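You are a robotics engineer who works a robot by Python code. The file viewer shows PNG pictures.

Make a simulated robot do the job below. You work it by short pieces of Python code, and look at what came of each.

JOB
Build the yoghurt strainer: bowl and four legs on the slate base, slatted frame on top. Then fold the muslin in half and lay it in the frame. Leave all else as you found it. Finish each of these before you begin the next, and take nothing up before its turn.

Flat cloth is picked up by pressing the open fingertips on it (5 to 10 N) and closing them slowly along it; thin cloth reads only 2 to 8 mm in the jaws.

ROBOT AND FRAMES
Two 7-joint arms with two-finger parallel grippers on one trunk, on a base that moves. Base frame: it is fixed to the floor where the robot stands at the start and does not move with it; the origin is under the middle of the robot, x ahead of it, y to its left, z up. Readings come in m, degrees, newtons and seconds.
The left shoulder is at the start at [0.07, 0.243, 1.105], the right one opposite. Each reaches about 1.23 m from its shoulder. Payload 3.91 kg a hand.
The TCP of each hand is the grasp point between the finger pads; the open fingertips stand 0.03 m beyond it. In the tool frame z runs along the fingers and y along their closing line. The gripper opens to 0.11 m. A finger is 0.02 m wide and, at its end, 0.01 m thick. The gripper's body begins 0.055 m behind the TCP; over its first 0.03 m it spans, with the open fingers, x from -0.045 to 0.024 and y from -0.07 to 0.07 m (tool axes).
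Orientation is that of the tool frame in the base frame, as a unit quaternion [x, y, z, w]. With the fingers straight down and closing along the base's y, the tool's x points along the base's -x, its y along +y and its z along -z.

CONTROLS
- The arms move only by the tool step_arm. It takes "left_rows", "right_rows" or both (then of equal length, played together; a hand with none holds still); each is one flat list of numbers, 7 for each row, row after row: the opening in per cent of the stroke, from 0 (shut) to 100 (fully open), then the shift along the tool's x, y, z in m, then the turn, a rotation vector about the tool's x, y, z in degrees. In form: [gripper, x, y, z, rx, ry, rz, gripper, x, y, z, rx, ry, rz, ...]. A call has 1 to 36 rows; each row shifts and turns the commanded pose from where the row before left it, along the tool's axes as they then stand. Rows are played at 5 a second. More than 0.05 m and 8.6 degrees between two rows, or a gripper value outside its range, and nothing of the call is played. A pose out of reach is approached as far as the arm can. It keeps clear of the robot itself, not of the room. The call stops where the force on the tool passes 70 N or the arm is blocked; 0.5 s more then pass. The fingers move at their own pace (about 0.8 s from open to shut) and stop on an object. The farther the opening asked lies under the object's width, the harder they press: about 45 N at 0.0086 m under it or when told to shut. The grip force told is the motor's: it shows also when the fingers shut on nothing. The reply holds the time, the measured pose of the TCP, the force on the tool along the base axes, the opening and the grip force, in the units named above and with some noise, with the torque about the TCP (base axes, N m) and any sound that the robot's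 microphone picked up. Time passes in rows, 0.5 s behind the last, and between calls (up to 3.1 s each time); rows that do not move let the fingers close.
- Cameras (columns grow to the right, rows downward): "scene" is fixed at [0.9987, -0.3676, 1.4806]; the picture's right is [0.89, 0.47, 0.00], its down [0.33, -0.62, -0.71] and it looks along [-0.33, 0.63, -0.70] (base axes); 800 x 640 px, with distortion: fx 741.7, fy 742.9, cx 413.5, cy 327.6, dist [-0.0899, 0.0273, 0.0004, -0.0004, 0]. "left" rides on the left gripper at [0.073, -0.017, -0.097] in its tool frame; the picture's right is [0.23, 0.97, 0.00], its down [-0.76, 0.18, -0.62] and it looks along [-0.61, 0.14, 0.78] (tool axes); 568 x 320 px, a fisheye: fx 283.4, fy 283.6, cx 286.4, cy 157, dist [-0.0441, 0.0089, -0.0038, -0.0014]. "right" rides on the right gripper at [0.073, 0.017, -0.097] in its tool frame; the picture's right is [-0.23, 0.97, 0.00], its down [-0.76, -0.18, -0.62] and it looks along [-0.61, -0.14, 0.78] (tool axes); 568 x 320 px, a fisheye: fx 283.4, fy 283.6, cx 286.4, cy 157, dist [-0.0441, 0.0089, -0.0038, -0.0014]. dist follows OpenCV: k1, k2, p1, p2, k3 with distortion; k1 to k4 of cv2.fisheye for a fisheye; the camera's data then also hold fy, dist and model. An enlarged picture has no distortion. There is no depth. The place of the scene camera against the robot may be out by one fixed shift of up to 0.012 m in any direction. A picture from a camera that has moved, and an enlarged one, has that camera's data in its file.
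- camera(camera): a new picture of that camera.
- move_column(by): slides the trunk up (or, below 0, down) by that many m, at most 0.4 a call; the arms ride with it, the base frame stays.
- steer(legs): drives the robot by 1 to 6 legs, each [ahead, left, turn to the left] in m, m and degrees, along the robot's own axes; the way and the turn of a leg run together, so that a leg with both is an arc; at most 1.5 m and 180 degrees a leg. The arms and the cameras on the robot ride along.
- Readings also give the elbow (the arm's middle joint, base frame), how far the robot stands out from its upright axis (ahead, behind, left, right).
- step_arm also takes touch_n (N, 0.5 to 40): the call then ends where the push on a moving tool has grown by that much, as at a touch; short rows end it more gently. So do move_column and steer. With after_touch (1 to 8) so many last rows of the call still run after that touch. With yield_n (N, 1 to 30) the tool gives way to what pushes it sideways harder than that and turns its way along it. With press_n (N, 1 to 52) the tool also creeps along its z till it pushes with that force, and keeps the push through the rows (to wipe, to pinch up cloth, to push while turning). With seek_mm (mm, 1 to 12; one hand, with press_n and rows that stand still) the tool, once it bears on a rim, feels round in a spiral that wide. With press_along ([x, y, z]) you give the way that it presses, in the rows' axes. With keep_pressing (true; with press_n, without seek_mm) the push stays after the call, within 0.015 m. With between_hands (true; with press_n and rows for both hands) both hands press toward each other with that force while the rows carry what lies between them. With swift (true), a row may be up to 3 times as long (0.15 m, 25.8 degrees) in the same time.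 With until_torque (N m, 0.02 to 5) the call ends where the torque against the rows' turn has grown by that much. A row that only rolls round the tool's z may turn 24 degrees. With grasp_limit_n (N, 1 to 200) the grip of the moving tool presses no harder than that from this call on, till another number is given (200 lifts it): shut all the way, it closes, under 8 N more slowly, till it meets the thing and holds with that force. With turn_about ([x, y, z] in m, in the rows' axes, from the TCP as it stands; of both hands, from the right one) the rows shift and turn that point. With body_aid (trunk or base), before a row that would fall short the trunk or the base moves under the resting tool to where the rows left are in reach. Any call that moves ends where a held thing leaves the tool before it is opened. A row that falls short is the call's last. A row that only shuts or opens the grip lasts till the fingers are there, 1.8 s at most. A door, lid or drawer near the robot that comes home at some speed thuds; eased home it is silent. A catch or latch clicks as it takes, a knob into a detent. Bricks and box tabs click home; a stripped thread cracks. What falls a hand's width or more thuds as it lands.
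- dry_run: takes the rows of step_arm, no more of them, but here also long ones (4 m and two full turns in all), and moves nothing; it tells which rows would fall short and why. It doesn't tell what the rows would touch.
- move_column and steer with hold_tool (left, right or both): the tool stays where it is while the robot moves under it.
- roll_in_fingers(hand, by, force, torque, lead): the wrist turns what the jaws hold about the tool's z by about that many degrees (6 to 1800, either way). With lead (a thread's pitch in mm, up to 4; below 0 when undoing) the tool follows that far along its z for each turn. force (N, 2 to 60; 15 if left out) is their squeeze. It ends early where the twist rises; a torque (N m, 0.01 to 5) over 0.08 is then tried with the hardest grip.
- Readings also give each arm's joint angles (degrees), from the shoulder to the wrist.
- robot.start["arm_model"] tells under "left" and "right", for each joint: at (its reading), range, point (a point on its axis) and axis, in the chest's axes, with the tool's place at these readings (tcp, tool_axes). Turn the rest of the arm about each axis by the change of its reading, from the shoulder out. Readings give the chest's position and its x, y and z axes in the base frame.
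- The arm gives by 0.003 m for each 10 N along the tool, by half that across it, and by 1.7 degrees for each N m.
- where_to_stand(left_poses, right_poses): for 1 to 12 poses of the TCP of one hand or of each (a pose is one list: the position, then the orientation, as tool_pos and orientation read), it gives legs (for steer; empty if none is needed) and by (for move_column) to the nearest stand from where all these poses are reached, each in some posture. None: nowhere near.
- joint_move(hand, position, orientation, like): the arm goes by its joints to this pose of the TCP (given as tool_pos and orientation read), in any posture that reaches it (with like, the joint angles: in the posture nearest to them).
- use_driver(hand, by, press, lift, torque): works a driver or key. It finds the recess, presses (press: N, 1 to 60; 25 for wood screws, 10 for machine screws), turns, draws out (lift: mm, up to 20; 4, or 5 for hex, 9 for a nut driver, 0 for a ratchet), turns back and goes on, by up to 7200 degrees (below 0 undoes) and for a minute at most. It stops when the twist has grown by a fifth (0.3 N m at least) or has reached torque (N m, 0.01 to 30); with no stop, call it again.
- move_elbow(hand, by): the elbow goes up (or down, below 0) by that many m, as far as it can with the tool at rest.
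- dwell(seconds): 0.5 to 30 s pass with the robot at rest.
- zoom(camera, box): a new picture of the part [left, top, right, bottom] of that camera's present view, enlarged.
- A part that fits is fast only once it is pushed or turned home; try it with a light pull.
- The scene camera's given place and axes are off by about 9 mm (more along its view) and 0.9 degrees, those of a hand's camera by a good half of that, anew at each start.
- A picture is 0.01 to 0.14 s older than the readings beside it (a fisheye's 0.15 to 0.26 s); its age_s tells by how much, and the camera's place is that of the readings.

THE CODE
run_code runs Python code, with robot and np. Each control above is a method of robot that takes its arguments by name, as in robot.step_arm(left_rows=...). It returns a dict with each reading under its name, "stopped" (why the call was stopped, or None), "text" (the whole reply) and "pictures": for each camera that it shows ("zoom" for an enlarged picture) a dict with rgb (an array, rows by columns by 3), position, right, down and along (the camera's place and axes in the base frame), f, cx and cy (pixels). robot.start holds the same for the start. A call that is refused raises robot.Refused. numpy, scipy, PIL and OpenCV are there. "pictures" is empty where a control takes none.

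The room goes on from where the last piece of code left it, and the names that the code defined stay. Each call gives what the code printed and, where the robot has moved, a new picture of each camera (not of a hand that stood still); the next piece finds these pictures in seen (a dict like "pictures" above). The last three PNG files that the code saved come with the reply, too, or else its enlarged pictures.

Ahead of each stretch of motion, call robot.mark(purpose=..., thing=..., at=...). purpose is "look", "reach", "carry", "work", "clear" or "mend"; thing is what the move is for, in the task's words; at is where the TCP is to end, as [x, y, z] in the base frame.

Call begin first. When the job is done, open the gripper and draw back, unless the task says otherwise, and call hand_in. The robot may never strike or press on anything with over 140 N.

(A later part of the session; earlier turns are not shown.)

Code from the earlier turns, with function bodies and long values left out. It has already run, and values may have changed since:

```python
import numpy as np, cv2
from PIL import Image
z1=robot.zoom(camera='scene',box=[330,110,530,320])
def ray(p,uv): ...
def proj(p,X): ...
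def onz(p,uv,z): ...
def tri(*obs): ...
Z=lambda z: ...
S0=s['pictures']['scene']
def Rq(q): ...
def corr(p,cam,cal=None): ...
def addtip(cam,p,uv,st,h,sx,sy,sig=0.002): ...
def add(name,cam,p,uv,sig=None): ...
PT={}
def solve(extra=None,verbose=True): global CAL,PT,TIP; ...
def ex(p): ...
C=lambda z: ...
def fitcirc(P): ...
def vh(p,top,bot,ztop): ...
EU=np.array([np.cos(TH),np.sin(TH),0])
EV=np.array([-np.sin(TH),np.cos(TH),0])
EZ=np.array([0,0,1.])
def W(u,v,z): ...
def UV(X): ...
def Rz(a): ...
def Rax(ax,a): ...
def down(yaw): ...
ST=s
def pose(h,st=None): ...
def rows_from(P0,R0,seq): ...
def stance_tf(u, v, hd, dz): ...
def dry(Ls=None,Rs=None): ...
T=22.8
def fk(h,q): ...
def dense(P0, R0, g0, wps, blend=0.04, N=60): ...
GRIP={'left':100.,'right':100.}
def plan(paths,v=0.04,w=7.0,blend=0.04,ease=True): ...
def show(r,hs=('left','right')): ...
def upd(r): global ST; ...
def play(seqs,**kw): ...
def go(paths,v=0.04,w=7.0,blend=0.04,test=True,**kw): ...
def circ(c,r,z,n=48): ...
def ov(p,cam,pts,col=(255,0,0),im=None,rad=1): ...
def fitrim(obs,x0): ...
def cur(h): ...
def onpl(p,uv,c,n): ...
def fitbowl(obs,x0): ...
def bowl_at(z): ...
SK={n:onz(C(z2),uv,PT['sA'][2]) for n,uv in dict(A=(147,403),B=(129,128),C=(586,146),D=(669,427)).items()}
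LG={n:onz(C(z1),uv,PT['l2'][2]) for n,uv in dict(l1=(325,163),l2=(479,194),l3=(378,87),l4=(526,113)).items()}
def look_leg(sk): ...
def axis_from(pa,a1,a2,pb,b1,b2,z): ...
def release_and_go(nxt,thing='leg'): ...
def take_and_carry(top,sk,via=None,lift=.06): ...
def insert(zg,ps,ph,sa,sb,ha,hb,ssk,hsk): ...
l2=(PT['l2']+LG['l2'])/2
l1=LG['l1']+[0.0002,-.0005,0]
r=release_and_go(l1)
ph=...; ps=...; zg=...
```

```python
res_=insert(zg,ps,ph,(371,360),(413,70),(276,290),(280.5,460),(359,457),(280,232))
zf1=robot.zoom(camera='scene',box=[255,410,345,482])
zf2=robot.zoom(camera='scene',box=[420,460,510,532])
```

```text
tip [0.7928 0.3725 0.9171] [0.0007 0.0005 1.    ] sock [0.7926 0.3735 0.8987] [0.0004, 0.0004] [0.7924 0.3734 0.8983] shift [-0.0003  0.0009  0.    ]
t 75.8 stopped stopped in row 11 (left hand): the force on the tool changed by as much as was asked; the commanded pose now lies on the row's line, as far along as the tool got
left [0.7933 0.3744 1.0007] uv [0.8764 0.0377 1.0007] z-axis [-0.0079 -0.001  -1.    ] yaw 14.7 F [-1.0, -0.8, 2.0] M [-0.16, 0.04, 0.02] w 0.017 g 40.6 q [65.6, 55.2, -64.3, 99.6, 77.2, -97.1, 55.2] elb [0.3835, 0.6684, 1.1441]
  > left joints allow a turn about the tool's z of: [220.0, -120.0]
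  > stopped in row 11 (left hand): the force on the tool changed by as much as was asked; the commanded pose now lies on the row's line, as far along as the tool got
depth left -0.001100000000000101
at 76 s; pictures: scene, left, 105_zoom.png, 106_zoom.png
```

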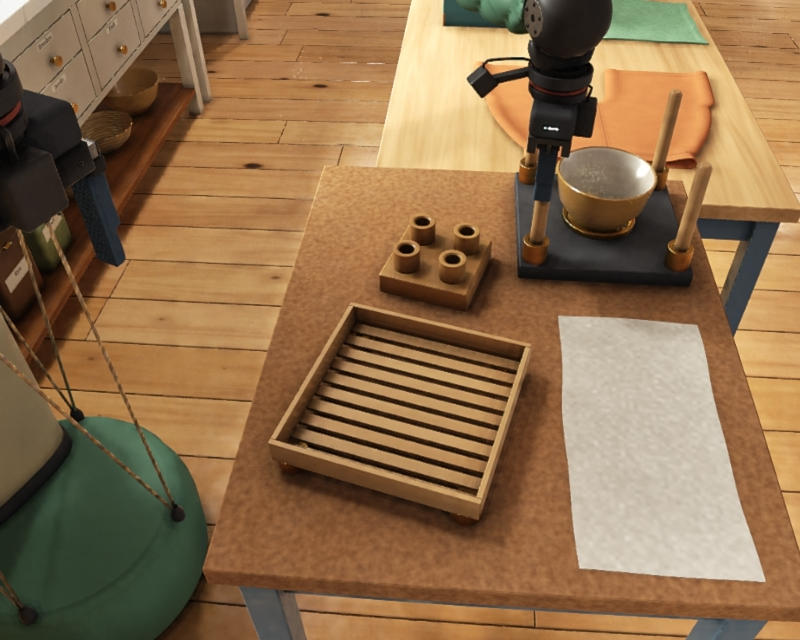

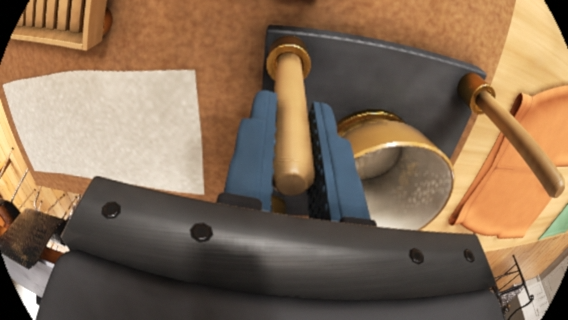

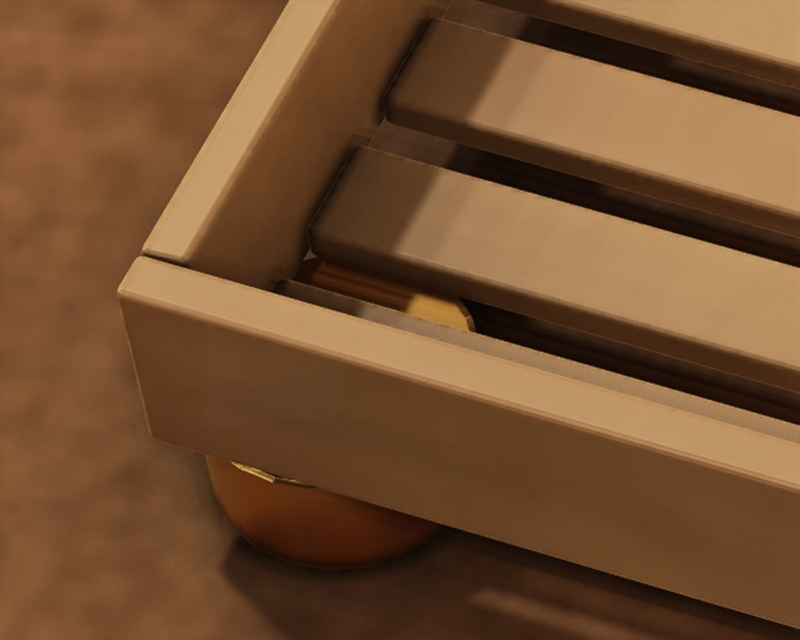

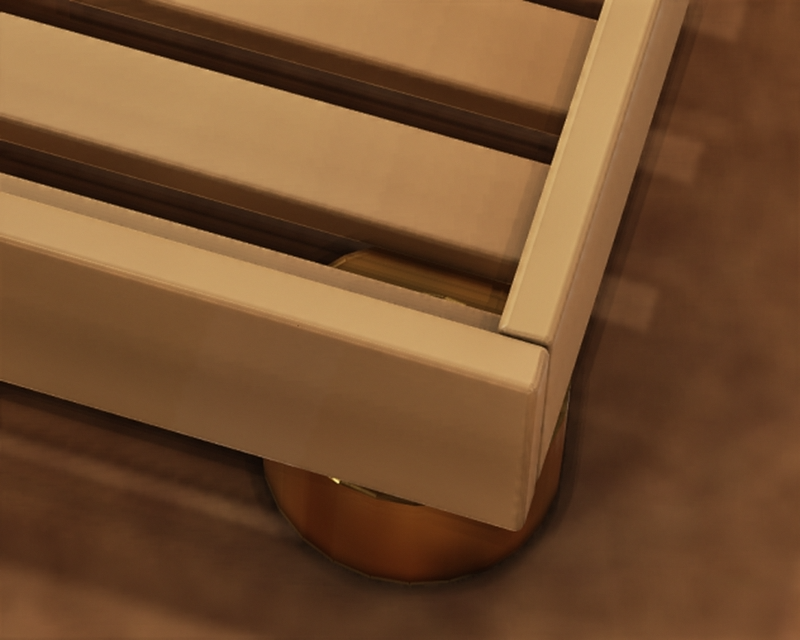

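```python
FC=np.mean([PT[n] for n in('f_far_l','f_far_r','f_near_l','f_near_r')],0);FA=8.63
fv=np.array([-np.sin(np.radians(FA)),np.cos(np.radians(FA)),0]);print(FC,UV(FC))
SC=np.array([.8415,.4935,0])
def test_stance(u,v,hd,dz):
    f=stance_tf(u,v,hd,dz);F=lambda P,R:(*f(P,R),30)
    Ls=[F(FC+fv*.104+[0,0,.15],down(FA)),F(FC+fv*.104+[0,0,.015],down(FA)),F(FC+fv*.104+[0,0,.22],down(FA)),F(SC+EV*.104+[0,0,1.11],down(T)),F(SC+EV*.104+[0,0,1.06],down(T))]
    Rs=[F(FC-fv*.104+[0,0,.15],down(FA)),F(FC-fv*.104+[0,0,.015],down(FA)),F(FC-fv*.104+[0,0,.22],down(FA)),F(SC-EV*.104+[0,0,1.11],down(T)),F(SC-EV*.104+[0,0,1.06],down(T))]
    a=dry(Ls,Rs)
    Ls=[F(W(.85,0.1,1.15),down(T)),F(W(.85,0,1.15),down(T))];Rs=[F(W(.95,-.25,1.15),down(T-90)),F(W(1.06,-.15,1.1),down(T-170))]
    for vv,zz,tl in [(-.07,1.0,0),(-.07,.88,0),(-.21,1.03,20),(-.39,.89,45),(-.235,.88,0),(-.2,1.27,0),(0.06,1.27,0),(.2,1.09,0)]:
        Ls.append(F(W(.92,vv,zz),Rax(EU,tl)@down(T)));Rs.append(F(W(1.055,vv,zz),Rax(EU,tl)@down(T-180)))
    k=[dry(Ls[:n],Rs[:n]) if False else None for n in (6,)]
    try: b=dry(Ls,Rs)
    except robot.Refused as e: b=str(e)
    print((u,v,hd,dz),'\n FRAME',a,'\n CLOTH',b)
for st in [(0.2,-0.1,T,.1),(0.22,-0.12,T,.18),(0.24,-0.15,T+8,.18)]: test_stance(*st)
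```

```text
[0.7614 0.0803 0.8917] [ 0.733  -0.2211  0.8917]
(0.2, -0.1, 22.8, 0.1) 
 FRAME every row is in reach 
 CLOTH left hand would fall short: row 6, 7 (row 6: the arm would meet the other arm; short by 0.129 m and 14.0 degrees; another posture of the arm reaches the last pose; with body_aid the robot looks for a place from which the rows are in reach)
(0.22, -0.12, 22.8, 0.18) 
 FRAME every row is in reach 
 CLOTH left hand would fall short: row 6, 7 (row 6: the arm would meet the other arm; short by 0.129 m and 14.0 degrees; another posture of the arm reaches the last pose; with body_aid the robot looks for a place from which the rows are in reach)
(0.24, -0.15, 30.8, 0.18) 
 FRAME every row is in reach 
 CLOTH left hand would fall short: row 6 (row 6: the arm would meet the other arm; short by 0.049 m and 5.0 degrees; another posture of the arm reaches the last pose; with body_aid the robot looks for a place from which the rows are in reach)
at 76 s; pictures: scene
```

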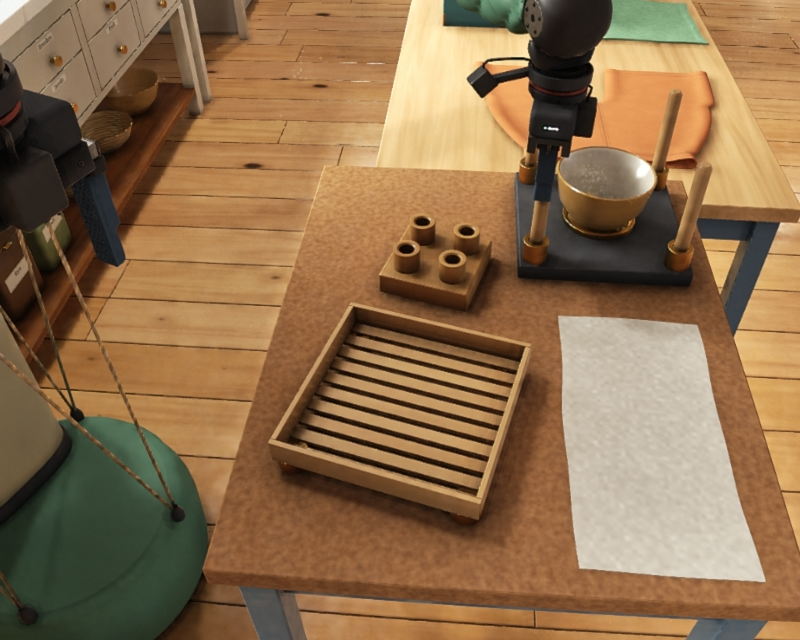

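```python
def test2(u,v,hd,dz,tl_end=45,sp=10,dU=.14):
    f=stance_tf(u,v,hd,dz);F=lambda P,R:(*f(P,R),30)
    Ls=[F(W(.85,0.1,1.15),down(T)),F(W(.85,0,1.15),down(T))];Rs=[F(W(.95,-.25,1.15),down(T-90)),F(W(1.06,-.15,1.1),down(T-170))]
    for vv,zz,tl,s_ in [(-.07,1.0,0,0),(-.07,.88,0,0),(-.21,1.03,tl_end/2,sp),(-.39,.89,tl_end,sp),(-.235,.88,0,0),(-.2,1.27,0,0),(0.06,1.27,0,0),(.2,1.09,0,0)]:
        Ls.append(F(W(.99-dU/2,vv,zz),Rax(EU,tl)@Rax(EV,-s_)@down(T)));Rs.append(F(W(.99+dU/2,vv,zz),Rax(EU,tl)@Rax(EV,s_)@down(T-180)))
    print((u,v,hd,dz,tl_end,sp),dry(Ls,Rs)[:260])
print((Rax(EU,45)@Rax(EV,-10)@down(T))[:,2]@np.array([EU,EV,EZ]).T)
for st in [(0.22,-0.12,T,.18,45,10),(0.22,-0.2,T+10,.18,45,0),(0.22,-0.2,T+10,.18,45,8),(0.22,-0.25,T+15,.18,45,0),(0.22,-0.25,T+15,.1,45,0),(0.22,-0.2,T+10,.1,60,8)]: test2(*st)
```

```text
[ 0.1736  0.6964 -0.6964]
(0.22, -0.12, 22.8, 0.18, 45, 10) left hand would fall short: row 6 (row 6: the arm would meet the other arm; short by 0.017 m and 2.0 degrees; another posture of the arm reaches the last pose; with body_aid the robot looks for a place from which the rows are in reach)
(0.22, -0.2, 32.8, 0.18, 45, 0) left hand would fall short: row 6 (row 6: the arm would meet the other arm; short by 0.016 m and 2.0 degrees; another posture of the arm reaches the last pose; with body_aid the robot looks for a place from which the rows are in reach)
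(0.22, -0.2, 32.8, 0.18, 45, 8) every row is in reach
(0.22, -0.25, 37.8, 0.18, 45, 0) every row is in reach
(0.22, -0.25, 37.8, 0.1, 45, 0) every row is in reach
(0.22, -0.2, 32.8, 0.1, 60, 8) left hand would fall short: row 6 (row 6: joint 2, 6 at its end (1 is at the shoulder); short by 0.024 m and 3.0 degrees; another posture of the arm reaches the last pose; with body_aid the robot looks for a place from which the rows are in reach)
at 76 s; pictures: scene
```

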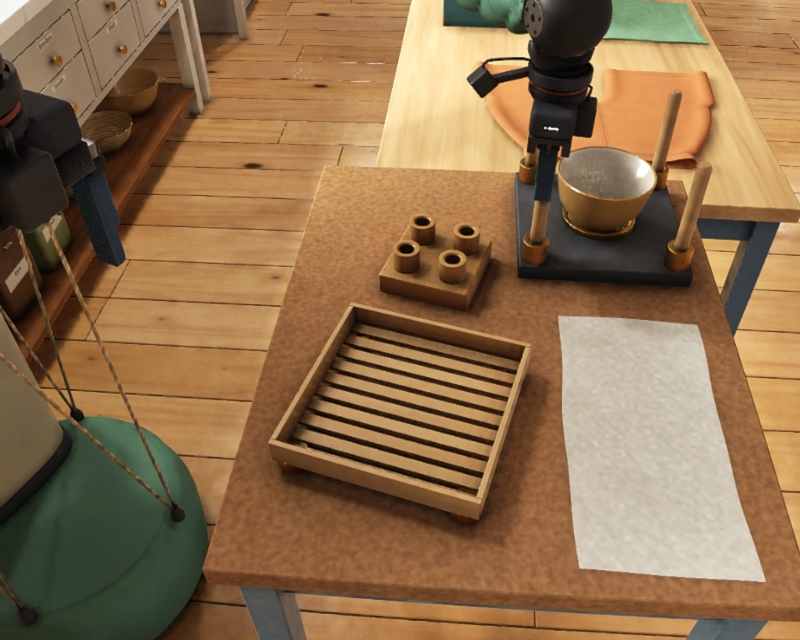

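```python
print('base edge',onz(corr(S0,'scene'),(207,540),.05))
P,R=cur('left')
robot.mark(purpose='clear',thing='leg',at=[P[0],P[1],1.10])
r=play({'left':[(P,R,18),(P,R,30),(P+[0,0,.004],R,36),(P+[0,0,.025],R,36),(P+[0,0,.055],R,36),(P+[0,0,.085],R,36),(np.array([P[0],P[1],1.10]),R,36)]})
robot.mark(purpose='reach',thing='slatted frame',at=(FC+fv*.104+[0,0,.015]).tolist())
r=upd(robot.move_column(by=0.2,hold_tool='both'));show(r)
r=upd(robot.steer(legs=[[0.2436,-0.2395,37.8]],hold_tool='left'));show(r)
print(r['robot x, y, heading'],UV([*r['robot x, y, heading'][:2],0]),r['chest position'],r['trunk travel left (down, up)'])
```

```text
base edge [0.2315 0.1507 0.05  ]
t 77.7 stopped None
left [0.7933 0.375  1.1013] uv [0.8766 0.0383 1.1013] z-axis [-0.0008  0.0059 -1.    ] yaw 14.7 F [-0.2, 0.5, 0.4] M [0.07, 0.02, -0.04] w 0.0399 g 0.1 q [71.6, 55.2, -61.8, 100.4, 81.3, -104.3, 56.3] elb [0.395, 0.6692, 1.1817]
  > left joints allow a turn about the tool's z of: [220.0, -120.0]
t 81.4 stopped None
left [0.7931 0.3753 1.1009] uv [0.8766 0.0386 1.1009] z-axis [-0.0008  0.0059 -1.    ] yaw 14.7 F [0.1, 0.3, 0.0] M [-0.02, 0.0, 0.02] w 0.0399 g 0.1 q [59.9, 54.5, -67.0, 97.5, 72.4, -89.9, 54.2] elb [0.3709, 0.6606, 1.3125]
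right [ 0.6207 -0.1618  1.1788] uv [ 0.5095 -0.3897  1.1788] z-axis [ 0.    -0.002 -1.   ] yaw -0.0 F [0.2, -0.4, 0.7] M [0.01, -0.02, 0.0] w 0.1101 g 0.1 q [58.0, 46.7, -64.1, 124.4, -107.6, 102.9, -109.3] elb [0.4123, -0.6127, 1.2746]
t 88.7 stopped None
left [0.7931 0.3766 1.1019] uv [0.8771 0.0398 1.1019] z-axis [-0.0085  0.0029 -1.    ] yaw 15.3 F [-0.6, -0.5, 0.1] M [0.0, -0.02, 0.01] w 0.0399 g 0.0 q [61.8, 38.8, -73.8, 109.7, 68.4, -95.3, 43.9] elb [0.3322, 0.5765, 1.2665]
right [0.8932 0.1083 1.1791] uv [ 0.8654 -0.2463  1.1791] z-axis [ 0.0013 -0.0038 -1.    ] yaw 38.2 F [-0.4, -0.3, -0.5] M [0.04, -0.03, 0.03] w 0.1101 g 0.0 q [58.0, 46.7, -64.1, 124.5, -107.5, 103.0, -109.2] elb [1.0092, -0.3735, 1.2745]
[0.3053, -0.144, 38.1] [ 0.2256 -0.2511  0.    ] [0.3164, -0.1374, 1.468] [-0.914, 0.026]
at 89 s; pictures: scene, right, left
```

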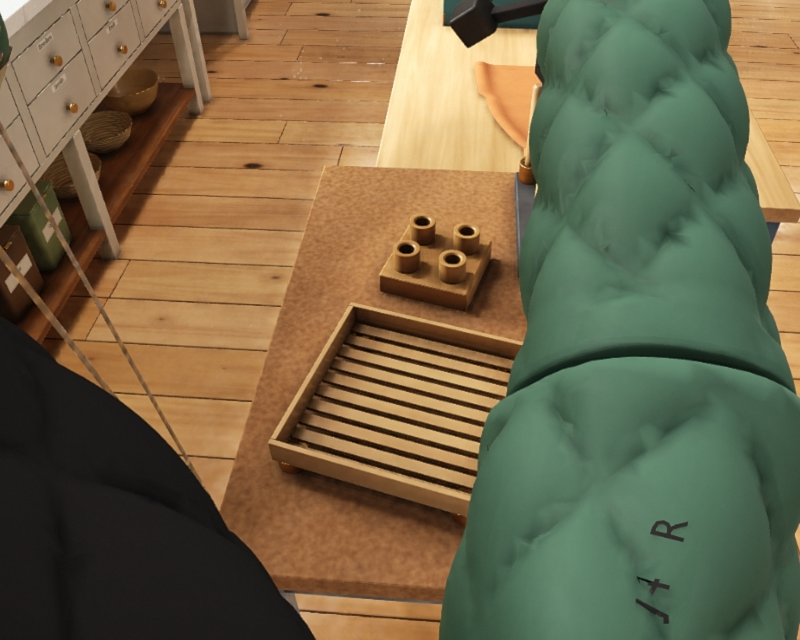

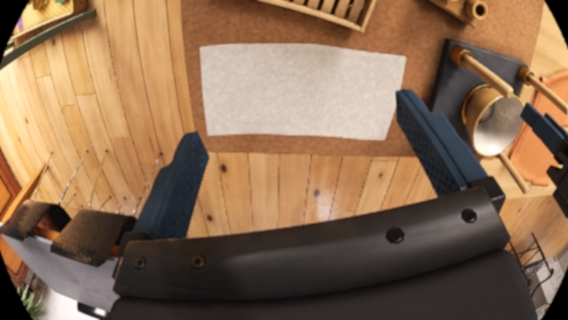

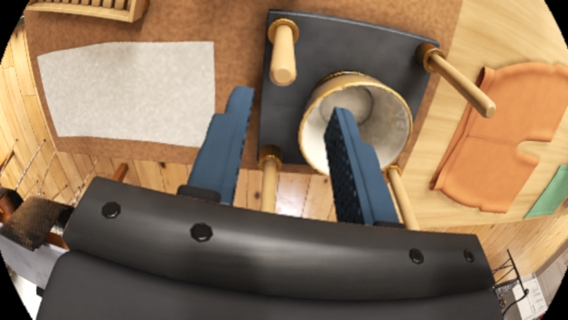

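```python
stM=ST
zm1=Z(robot.zoom(camera='left',box=[240,0,520,240]))
zm2=Z(robot.zoom(camera='right',box=[420,20,568,200]))
zm3=Z(robot.zoom(camera='right',box=[185,10,425,170]))
SKm={'A':np.array([.7925,.3736]),'B':np.array([.7208,.5420]),'C':np.array([.8906,.6140]),'D':np.array([.9618,.4438])}
tops=[np.r_[v,1.019] for v in SKm.values()];mouth=[np.r_[v,.8983] for v in SKm.values()]
Sx=corr(S0,'scene');ZT=.849
MC=[onz(Sx,u,ZT+.001) for u in((558,316),(698,324),(765,581),(578,568))];print([UV(m) for m in MC])
Image.fromarray(ov(zm1,'left',tops+mouth,rad=2)).save('a.png');Image.fromarray(ov(zm2,'right',tops+mouth,rad=2)).save('b.png');Image.fromarray(ov(zm3,'right',MC,rad=2)).save('c.png')
```

```text
[array([ 0.9041, -0.0502,  0.85  ]), array([ 1.0766, -0.051 ,  0.85  ]), array([ 1.0742, -0.3899,  0.85  ]), array([ 0.9029, -0.3867,  0.85  ])]
at 89 s; pictures: a.png, b.png, c.png
```

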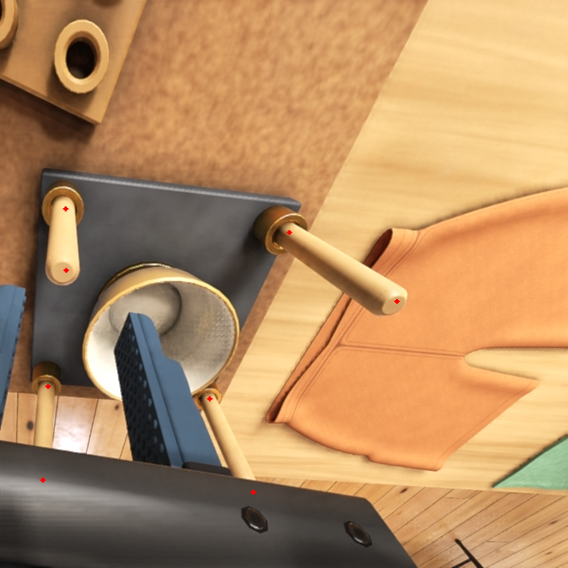

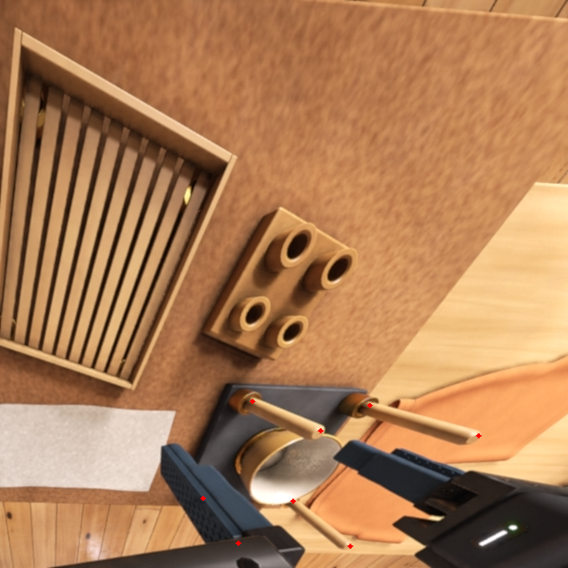

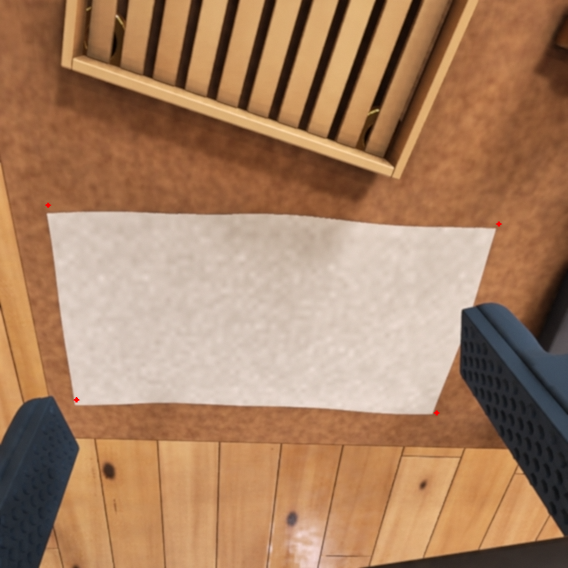

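```python
add('f_near_r','right',zm3,(62,66),.004);add('f_far_r','right',zm3,(400,179),.004)
add('f_near_l','right',zm2,(17,29),.005);add('f_far_l','right',zm2,(237,157),.005)
for n,us,ur in(('m1',(558,316),(495,228)),('m2',(698,324),(435,414)),('m3',(765,581),(75,405)),('m4',(578,568),(47,213))):
    add(n,'scene',S0,us,.002);add(n,'right',zm3,ur,.004)
def ex2(p): return ex(p)+[(p[n][2]-.85)/.002 for n in('m1','m2','m3','m4')]
solve(ex2)
FC=np.mean([PT[n] for n in('f_far_l','f_far_r','f_near_l','f_near_r')],0)
RF=down(FA);gl=FC+fv*.104;gr=FC-fv*.104;hz=np.array([0,0,.065])
robot.mark(purpose='reach',thing='slatted frame',at=(gl+[0,0,.013]).tolist())
Pl,_=cur('left');Pr,_=cur('right')
r=go({'left':[(np.array([gl[0]+.01,gl[1]+.04,1.09]),RF,32),(gl+hz,RF,30)],'right':[(np.array([gr[0]+.02,gr[1]+.02,1.07]),down(FA+5),45),(gr+hz,RF,30)]},blend=.08)
```

```text
scene [0.0025 0.0022 0.0042] [0.0855 0.2036 0.3491]
left [-0.0027 -0.0008  0.002 ] [-0.8205  0.2481 -0.3067]
right [-0.0064 -0.0015 -0.0033] [0.5958 0.1137 0.1848]
tip [ 0.0003  0.0002 -0.    ]
f_far_l [0.6396 0.171  0.8911]
f_far_r [0.8516 0.203  0.8911]
f_near_l [ 0.6714 -0.0415  0.8911]
f_near_r [ 0.8841 -0.0093  0.8912]
l2 [0.7178 0.2812 1.0274]
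l3 [0.6513 0.3319 1.0283]
l4 [0.7099 0.3401 1.0273]
m1 [0.8536 0.3034 0.8502]
m2 [1.012  0.3695 0.8499]
m3 [1.1427 0.0571 0.8503]
m4 [ 0.9839 -0.0064  0.8503]
rack [0.733  0.372  0.8766]
rack2 [0.6357 0.2451 0.8758]
sA [0.7928 0.3739 0.898 ]
sB [0.7218 0.5445 0.898 ]
tab [ 0.674  -0.1639  0.8429]
tab2 [0.4099 0.4687 0.8439]
[('l', 'tip', [-0.6, -1.6]), ('l', 'tip', [-1.4, -1.7]), ('s', 'tab2', [-1.4, -0.2]), ('l', 'sA', [1.4, 1.7]), ('l', 'tip', [2.5, 2.4]), ('l', 'tip', [1.7, 2.0])]
t 92.2 stopped None
left [0.7447 0.183  0.9554] uv [ 0.7574 -0.1199  0.9554] z-axis [ 0.002   0.0002 -1.    ] yaw 8.7 F [-0.5, 0.0, -0.7] M [-0.01, -0.03, -0.02] w 0.034 g 0.1 q [51.3, 30.2, -84.8, 115.1, 53.2, -90.4, 53.8] elb [0.3577, 0.5149, 1.1679]
right [ 0.7757 -0.0224  0.9576] uv [ 0.7064 -0.3212  0.9576] z-axis [-0.0024  0.0058 -1.    ] yaw 8.6 F [-0.5, -0.5, -0.6] M [-0.03, 0.03, -0.01] w 0.033 g 0.0 q [34.3, 54.7, -73.0, 132.6, -133.0, 87.9, -76.9] elb [0.9271, -0.5001, 1.1912]
  > left joints allow a turn about the tool's z of: [250.0, -150.0]
  > right joints allow a turn about the tool's z of: [290.0, -100.0]
at 92 s; pictures: scene, right, left
```

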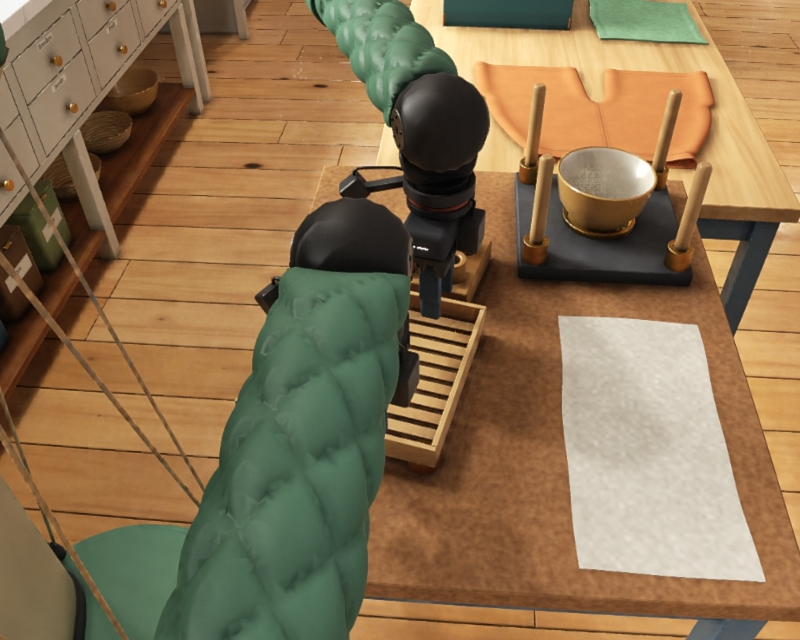

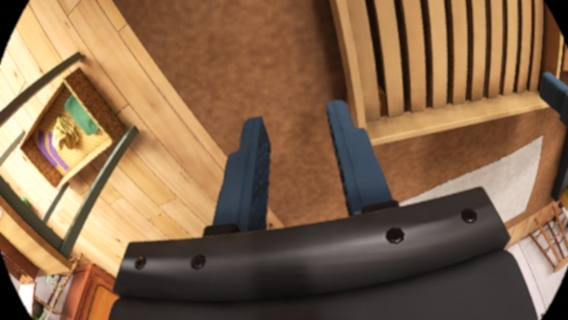

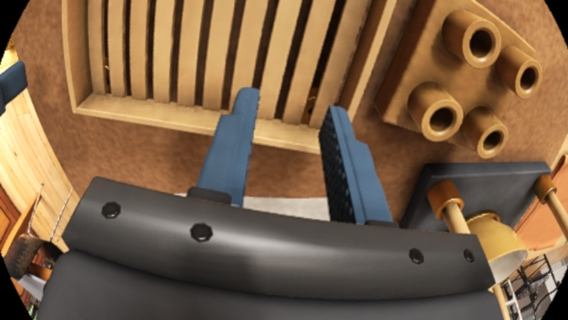

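```python
stF=ST
zfs=Z(robot.zoom(camera='scene',box=[330,280,560,480]))
zfl=Z(robot.zoom(camera='left',box=[50,0,400,200]))
zfr=Z(robot.zoom(camera='right',box=[310,0,560,170]))
```

```text
at 92 s; pictures: 132_zoom.png, 133_zoom.png, 134_zoom.png
```

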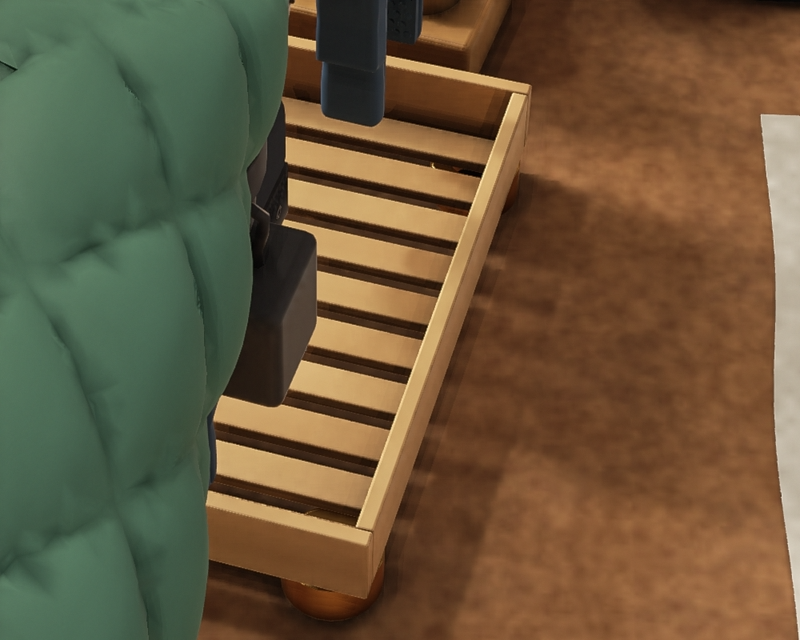

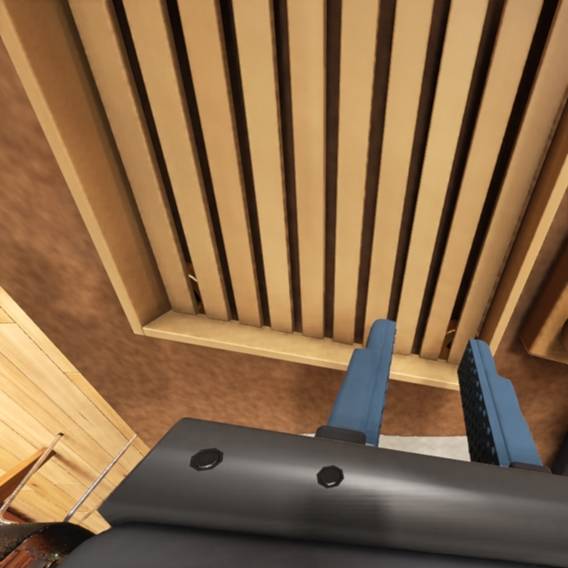

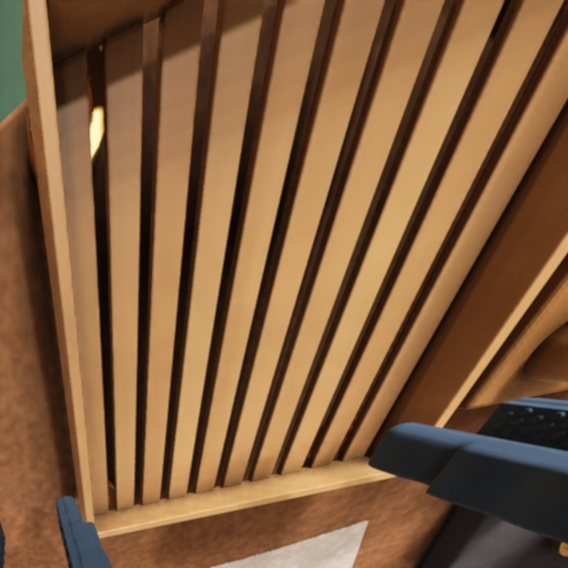

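```python
cS=corr(zfs,'scene');cL=corr(zfl,'left');cR=corr(zfr,'right');zf=.8914
a=onz(cS,(531,85),zf);b=onz(cS,(371,544),zf);print(a,b,np.linalg.norm(a-b),np.degrees(np.arctan2(*(a-b)[1::-1]))-90)
print('near_r from left',onz(cL,(135,335),zf),tri((cS,(371,544)),(cL,(135,335))))
for nm,p,u1,u2 in(('near wall outer, right cam',cR,(29,20),(80,500)),('near wall inner',cR,(47,20),(92,500)),('far wall outer, left cam',cL,(568,186),(500,345)),('near wall outer, left cam',cL,(0,36),(135,335))):
    A_,B_=onz(p,u1,zf),onz(p,u2,zf);print(nm,A_,B_,np.degrees(np.arctan2(*(B_-A_)[1::-1])))
print('rack corner now',proj(cS,[onz(C(z1),(514,566),.8768)]))
ang=np.degrees(np.arctan2(*(a-b)[1::-1]))-90;fu=np.array([np.cos(np.radians(ang)),np.sin(np.radians(ang)),0])
FC2=(a+b)/2-fu*.1072;print(FC2,UV(FC2),FC2-FC)
fv2=np.cross(EZ,fu)
def frame_pts(c,fu,n=12):
    fv=np.cross(EZ,fu);t=np.linspace(-1,1,n)[:,None]*.1072
    return np.vstack([c+fu*t+fv*.1072,c+fu*t-fv*.1072,c+fv*t+fu*.1072,c+fv*t-fu*.1072])
Image.fromarray(ov(zfl,'left',frame_pts(FC2,fu),rad=2)).save('a.png');Image.fromarray(ov(zfr,'right',frame_pts(FC2,fu),rad=2)).save('b.png')
zt_=Z(robot.zoom(camera='scene',box=[505,70,735,290]))
Image.fromarray(ov(zt_,'scene',tops+mouth,rad=2)).save('c.png')
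```

```text
[0.7833 0.2365 0.8914] [0.8216 0.0257 0.8914] 0.214306288137975 10.28320521334156
near_r from left [0.82   0.0251 0.8914] (array([0.821 , 0.0253, 0.8911]), [0.0008, 0.0008])
near wall outer, right cam [ 0.6153 -0.0106  0.8914] [0.7858 0.017  0.8914] 9.205414376123215
near wall inner [ 0.6157 -0.0049  0.8914] [0.7865 0.0257 0.8914] 10.153864310751437
far wall outer, left cam [0.6631 0.216  0.8914] [0.7431 0.2307 0.8914] 10.398725122485983
near wall outer, left cam [0.7033 0.005  0.8914] [0.82   0.0251 0.8914] 9.80266968705539
rack corner now [[472.2377  49.8937]]
[0.697  0.112  0.8914] [ 0.6859 -0.1669  0.8914] [-0.0647  0.0312  0.0003]
at 92 s; pictures: a.png, b.png, c.png
```

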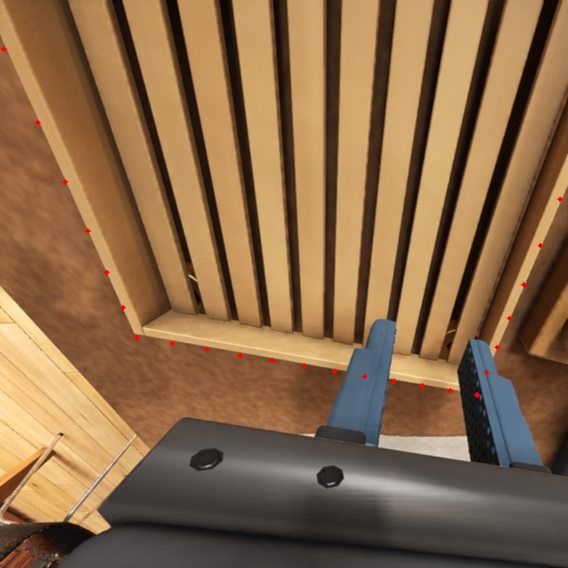

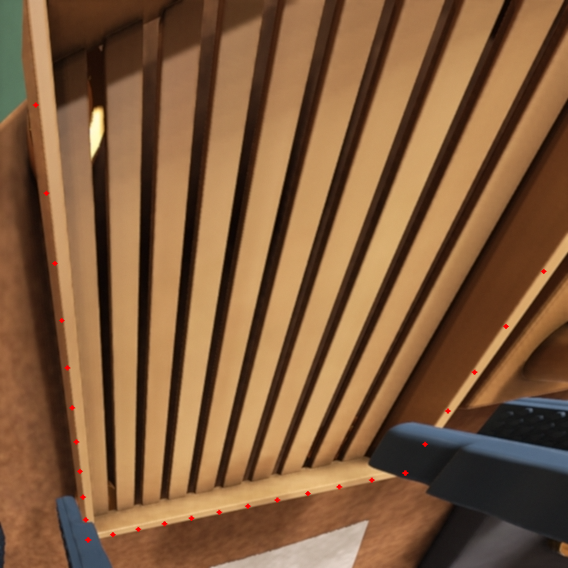

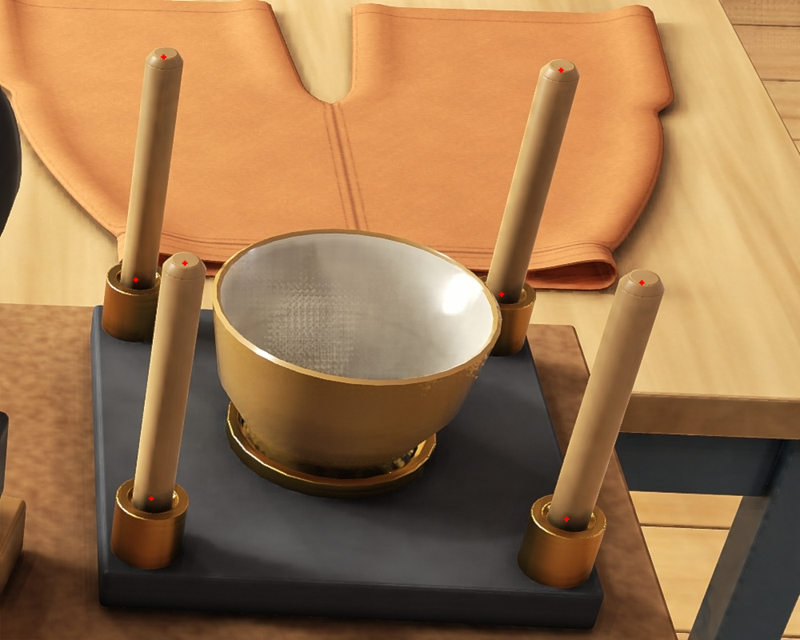

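```python
FA2=10.2;RF=down(FA2);fu=np.array([np.cos(np.radians(FA2)),np.sin(np.radians(FA2)),0]);fv=np.cross(EZ,fu)
FC2=FC2+np.array([-.0004,-.0003,0])
gl=FC2+fv*.1042;gr=FC2-fv*.1042;hz=np.array([0,0,.046])
robot.mark(purpose='reach',thing='slatted frame',at=(gl+[0,0,.013]).tolist())
r=go({'left':[(gl+hz+[0,0,.012],RF,26),(gl+hz,RF,25)],'right':[(gr+hz+[0,0,.012],RF,26),(gr+hz,RF,25)]},v=.03,blend=.03)
zfl=Z(robot.zoom(camera='left',box=[200,0,380,180]));zfr=Z(robot.zoom(camera='right',box=[200,0,380,180]))
Image.fromarray(ov(zfl,'left',frame_pts(FC2,fu,25),rad=2)).save('a.png');Image.fromarray(ov(zfr,'right',frame_pts(FC2,fu,25),rad=2)).save('b.png')
```

```text
t 93.7 stopped None
left [0.6764 0.2153 0.9369] uv [ 0.707  -0.0636  0.9369] z-axis [ 0.  0. -1.] yaw 10.1 F [-0.9, -0.5, 0.4] M [0.01, 0.03, -0.04] w 0.0278 g 0.0 q [48.2, 37.7, -85.2, 120.4, 50.5, -88.2, 54.0] elb [0.2908, 0.5313, 1.1703]
right [0.7149 0.0106 0.9369] uv [ 0.6631 -0.2673  0.9369] z-axis [-0.004  -0.0003 -1.    ] yaw 9.9 F [-0.1, -0.1, 0.8] M [0.01, 0.0, 0.01] w 0.0282 g 0.1 q [33.1, 47.3, -76.4, 132.0, -137.7, 91.6, -72.8] elb [0.9129, -0.4514, 1.1444]
  > left joints allow a turn about the tool's z of: [250.0, -160.0]
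  > right joints allow a turn about the tool's z of: [280.0, -140.0]
at 94 s; pictures: scene, right, left, a.png, b.png
```

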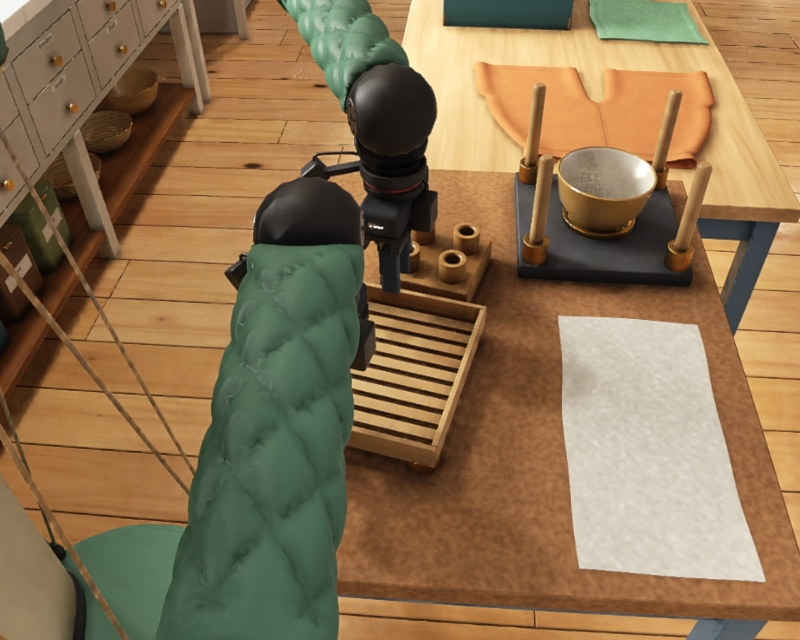

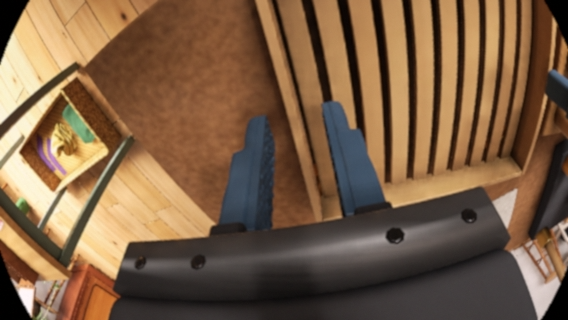

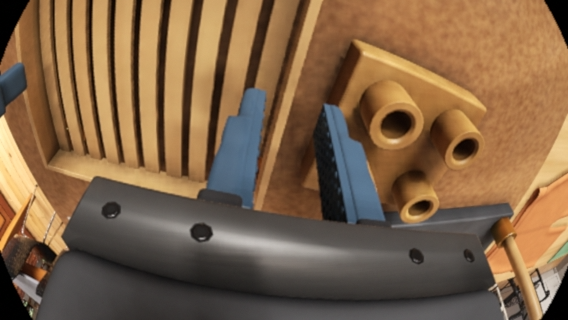

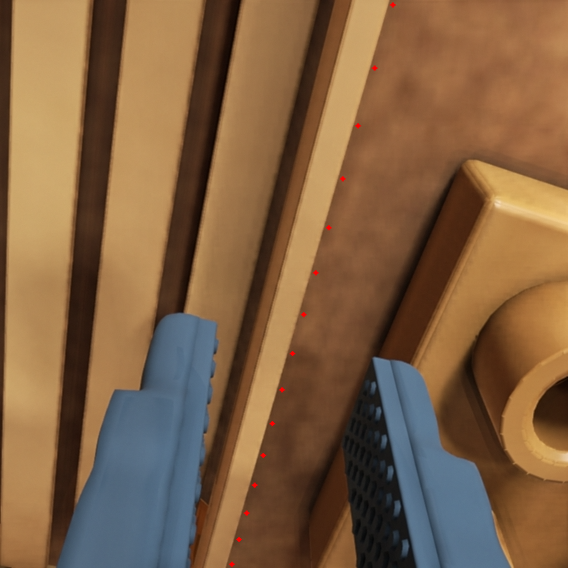

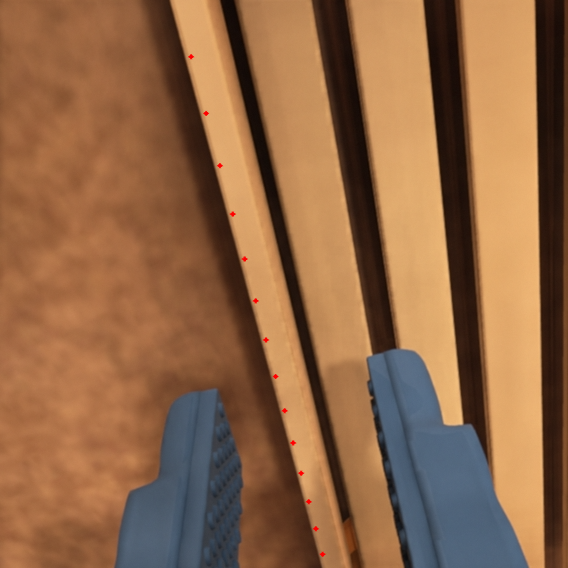

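```python
FC2=FC2-fv*.0007
gl=FC2+fv*.1042+[0,0,.0135];gr=FC2-fv*.1042+[0,0,.0135]
robot.mark(purpose='reach',thing='slatted frame',at=gl.tolist())
sq=plan({'left':[(gl,RF,21)],'right':[(gr,RF,21)]},v=.015)
for g in(12,5,0,0): sq['left'].append((gl,RF,g));sq['right'].append((gr,RF,g))
r=play(sq)
```

```text
t 96.7 stopped None
left [0.6789 0.2148 0.9056] uv [ 0.7091 -0.0651  0.9056] z-axis [-0.006  -0.0005 -1.    ] yaw 10.1 F [-1.1, 2.9, -0.7] M [0.05, -0.36, -0.01] w 0.0052 g 44.2 q [47.0, 37.0, -86.7, 117.2, 48.8, -85.7, 52.9] elb [0.2915, 0.5263, 1.1611]
right [0.7164 0.0087 0.9058] uv [ 0.6638 -0.2696  0.9058] z-axis [ 0.0081 -0.0013 -1.    ] yaw 10.2 F [1.0, -3.1, 1.1] M [-0.08, 0.37, -0.02] w 0.0055 g 44.9 q [31.7, 47.1, -77.9, 129.1, -140.5, 88.9, -73.8] elb [0.9083, -0.4532, 1.1373]
  > left joints allow a turn about the tool's z of: [250.0, -180.0]
  > right joints allow a turn about the tool's z of: [280.0, -140.0]
at 97 s; pictures: scene, right, left
```

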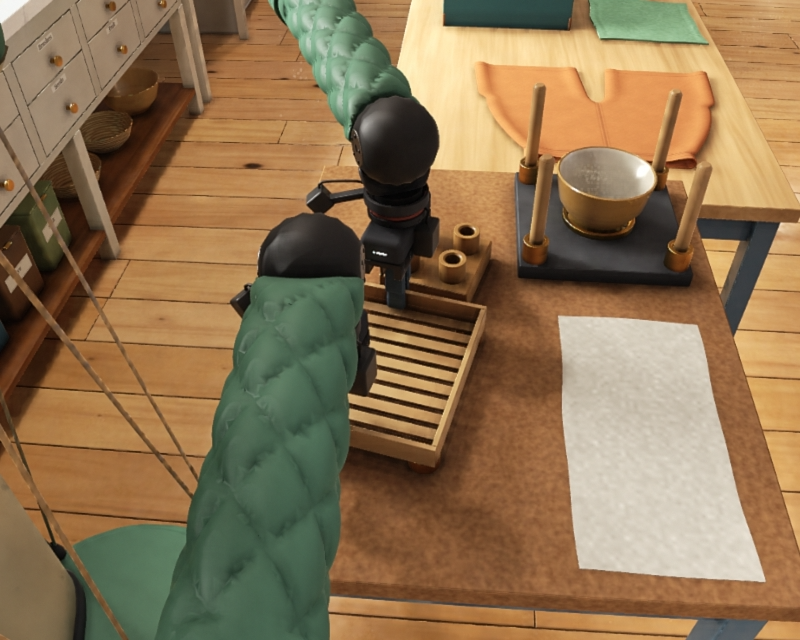

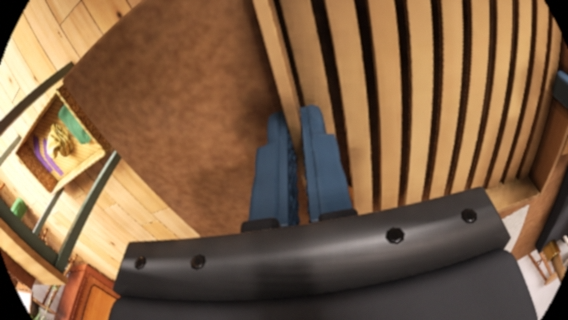

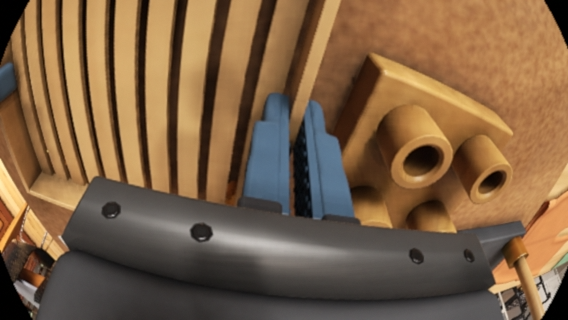

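```python
def plan_obj(c0,wps,v=.035,w=5,blend=.05):
    # wps: (centre, rotation relative to now); returns list of (centre, rotation)
    global cur
    keep=cur;GRIP['obj']=0
    cur=lambda h:(c0,np.eye(3))
    try: sq=plan({'obj':[(c,Rr,0) for c,Rr in wps]},v,w,blend)['obj']
    finally: cur=keep
    return [(c,Rr) for c,Rr,_ in sq]
def both(c0,sq,g=0):
    out={}
    for h in('left','right'):
        P,R=cur(h);out[h]=[(c+Rr@(P-c0),Rr@R,g) for c,Rr in sq]
    return out
def dryseq(sq): return robot.dry_run(**{h+'_rows':rows_from(*cur(h),q) for h,q in sq.items()})['text']
stG=ST
Pl,_=pose('left');Pr,_=pose('right');mid0=(Pl+Pr)/2;print(mid0,FC2,np.degrees(np.arctan2(*(Pl-Pr)[1::-1]))-90)
legc=np.mean(list(SKm.values()),0)+[0,.0005];print(legc)
dA=22.8-FA2
c0=FC2.copy();cT=np.array([*legc,FC2[2]+.186])
sq=both(c0,plan_obj(c0,[(c0+[0.005,0.0,.205],Rz(1)),(cT+[0,0,.022],Rz(dA)),(cT,Rz(dA))],blend=.07))
tx=dryseq(sq);print(tx,len(sq['left']))
robot.mark(purpose='carry',thing='slatted frame',at=(sq['left'][-1][0]-[0,0,.028]).tolist())
if 'every row' in tx: r=play(sq)
```

```text
[0.6976 0.1117 0.9057] [0.6967 0.111  0.8914] 10.312185495178227
[0.8414 0.4938]
every row is in reach 20
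t 101.2 stopped None
left [0.799  0.5912 1.0934] uv [0.9657 0.2354 1.0934] z-axis [-0.0024  0.0118 -0.9999] yaw 23.1 F [-0.4, 3.2, -6.7] M [0.68, 0.02, 0.09] w 0.0053 g 45.0 q [63.6, 44.1, -70.5, 91.6, 70.2, -90.9, 29.0] elb [0.285, 0.5956, 1.2984]
right [0.8817 0.4005 1.0878] uv [0.968  0.0275 1.0878] z-axis [-0.0028  0.0137 -0.9999] yaw 23.2 F [0.5, -3.1, 3.8] M [0.36, 0.42, 0.09] w 0.0056 g 44.7 q [64.4, 18.1, -74.8, 89.5, -115.0, 94.7, -98.3] elb [0.9697, -0.1079, 1.2507]
  > left joints allow a turn about the tool's z of: [200.0, -150.0]
  > right joints allow a turn about the tool's z of: [290.0, -70.0]
at 101 s; pictures: scene, right, left
```

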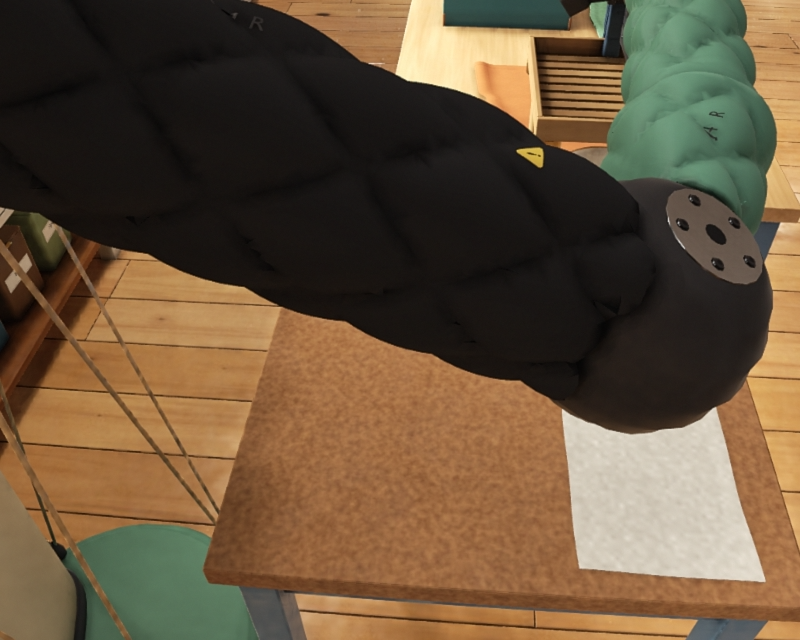

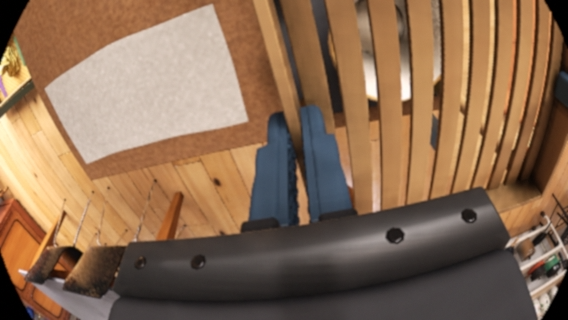

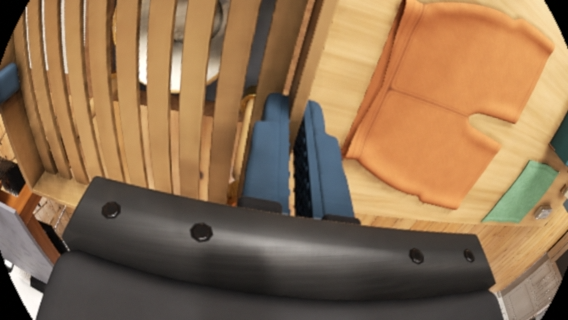

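```python
robot.mark(purpose='carry',thing='slatted frame',at=[.799,.591,1.091])
def wrows(h,ds,g=0,rots=None):
    R=pose(h)[1];out=[]
    for i,d in enumerate(ds):
        out+=[g,*map(float,R.T@np.array(d,float)),*(map(float,R.T@np.array(rots[i],float)) if rots else (0,0,0))]
    return out
r=upd(robot.step_arm(left_rows=wrows('left',[[0,0,-.0015]]*2),right_rows=wrows('right',[[0,0,.003]]*2)));show(r)
robot.mark(purpose='look',thing='slatted frame',at=r['right_tool_pos'])
r=upd(robot.move_elbow(hand='right',by=0.3));show(r)
```

```text
t 102.1 stopped None
left [0.7964 0.5922 1.092 ] uv [0.9637 0.2373 1.092 ] z-axis [ 0.0024 -0.0016 -1.    ] yaw 23.1 F [-0.4, 1.8, -1.4] M [0.05, -0.01, 0.17] w 0.0052 g 45.2 q [63.3, 44.2, -70.2, 91.4, 70.8, -90.4, 28.8] elb [0.2841, 0.5966, 1.2962]
right [0.8816 0.3997 1.0932] uv [0.9676 0.0268 1.0932] z-axis [ 0.0043 -0.0012 -1.    ] yaw 23.2 F [-1.0, -1.3, -2.0] M [-0.07, 0.0, 0.05] w 0.0055 g 44.7 q [64.9, 17.9, -75.1, 89.3, -114.8, 95.6, -98.2] elb [0.9689, -0.1012, 1.2581]
  > left joints allow a turn about the tool's z of: [200.0, -150.0]
  > right joints allow a turn about the tool's z of: [280.0, -70.0]
t 104.4 stopped None
left [0.7964 0.5925 1.092 ] uv [0.9638 0.2376 1.092 ] z-axis [ 0.0106 -0.0019 -0.9999] yaw 23.0 F [0.2, 3.2, -1.3] M [0.13, -0.3, 0.04] w 0.0052 g 45.0 q [63.6, 44.4, -70.9, 91.6, 70.9, -89.6, 28.9] elb [0.2896, 0.5976, 1.3002]
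right [0.8808 0.3995 1.0936] uv [0.9668 0.027  1.0936] z-axis [-0.0035 -0.0028 -1.    ] yaw 23.1 F [1.1, -2.3, -1.5] M [-0.17, 0.27, 0.02] w 0.0055 g 45.1 q [102.6, 10.2, -127.9, 89.2, -74.7, 55.3, -95.0] elb [0.9697, -0.019, 1.5665]
at 104 s; pictures: scene, right
```

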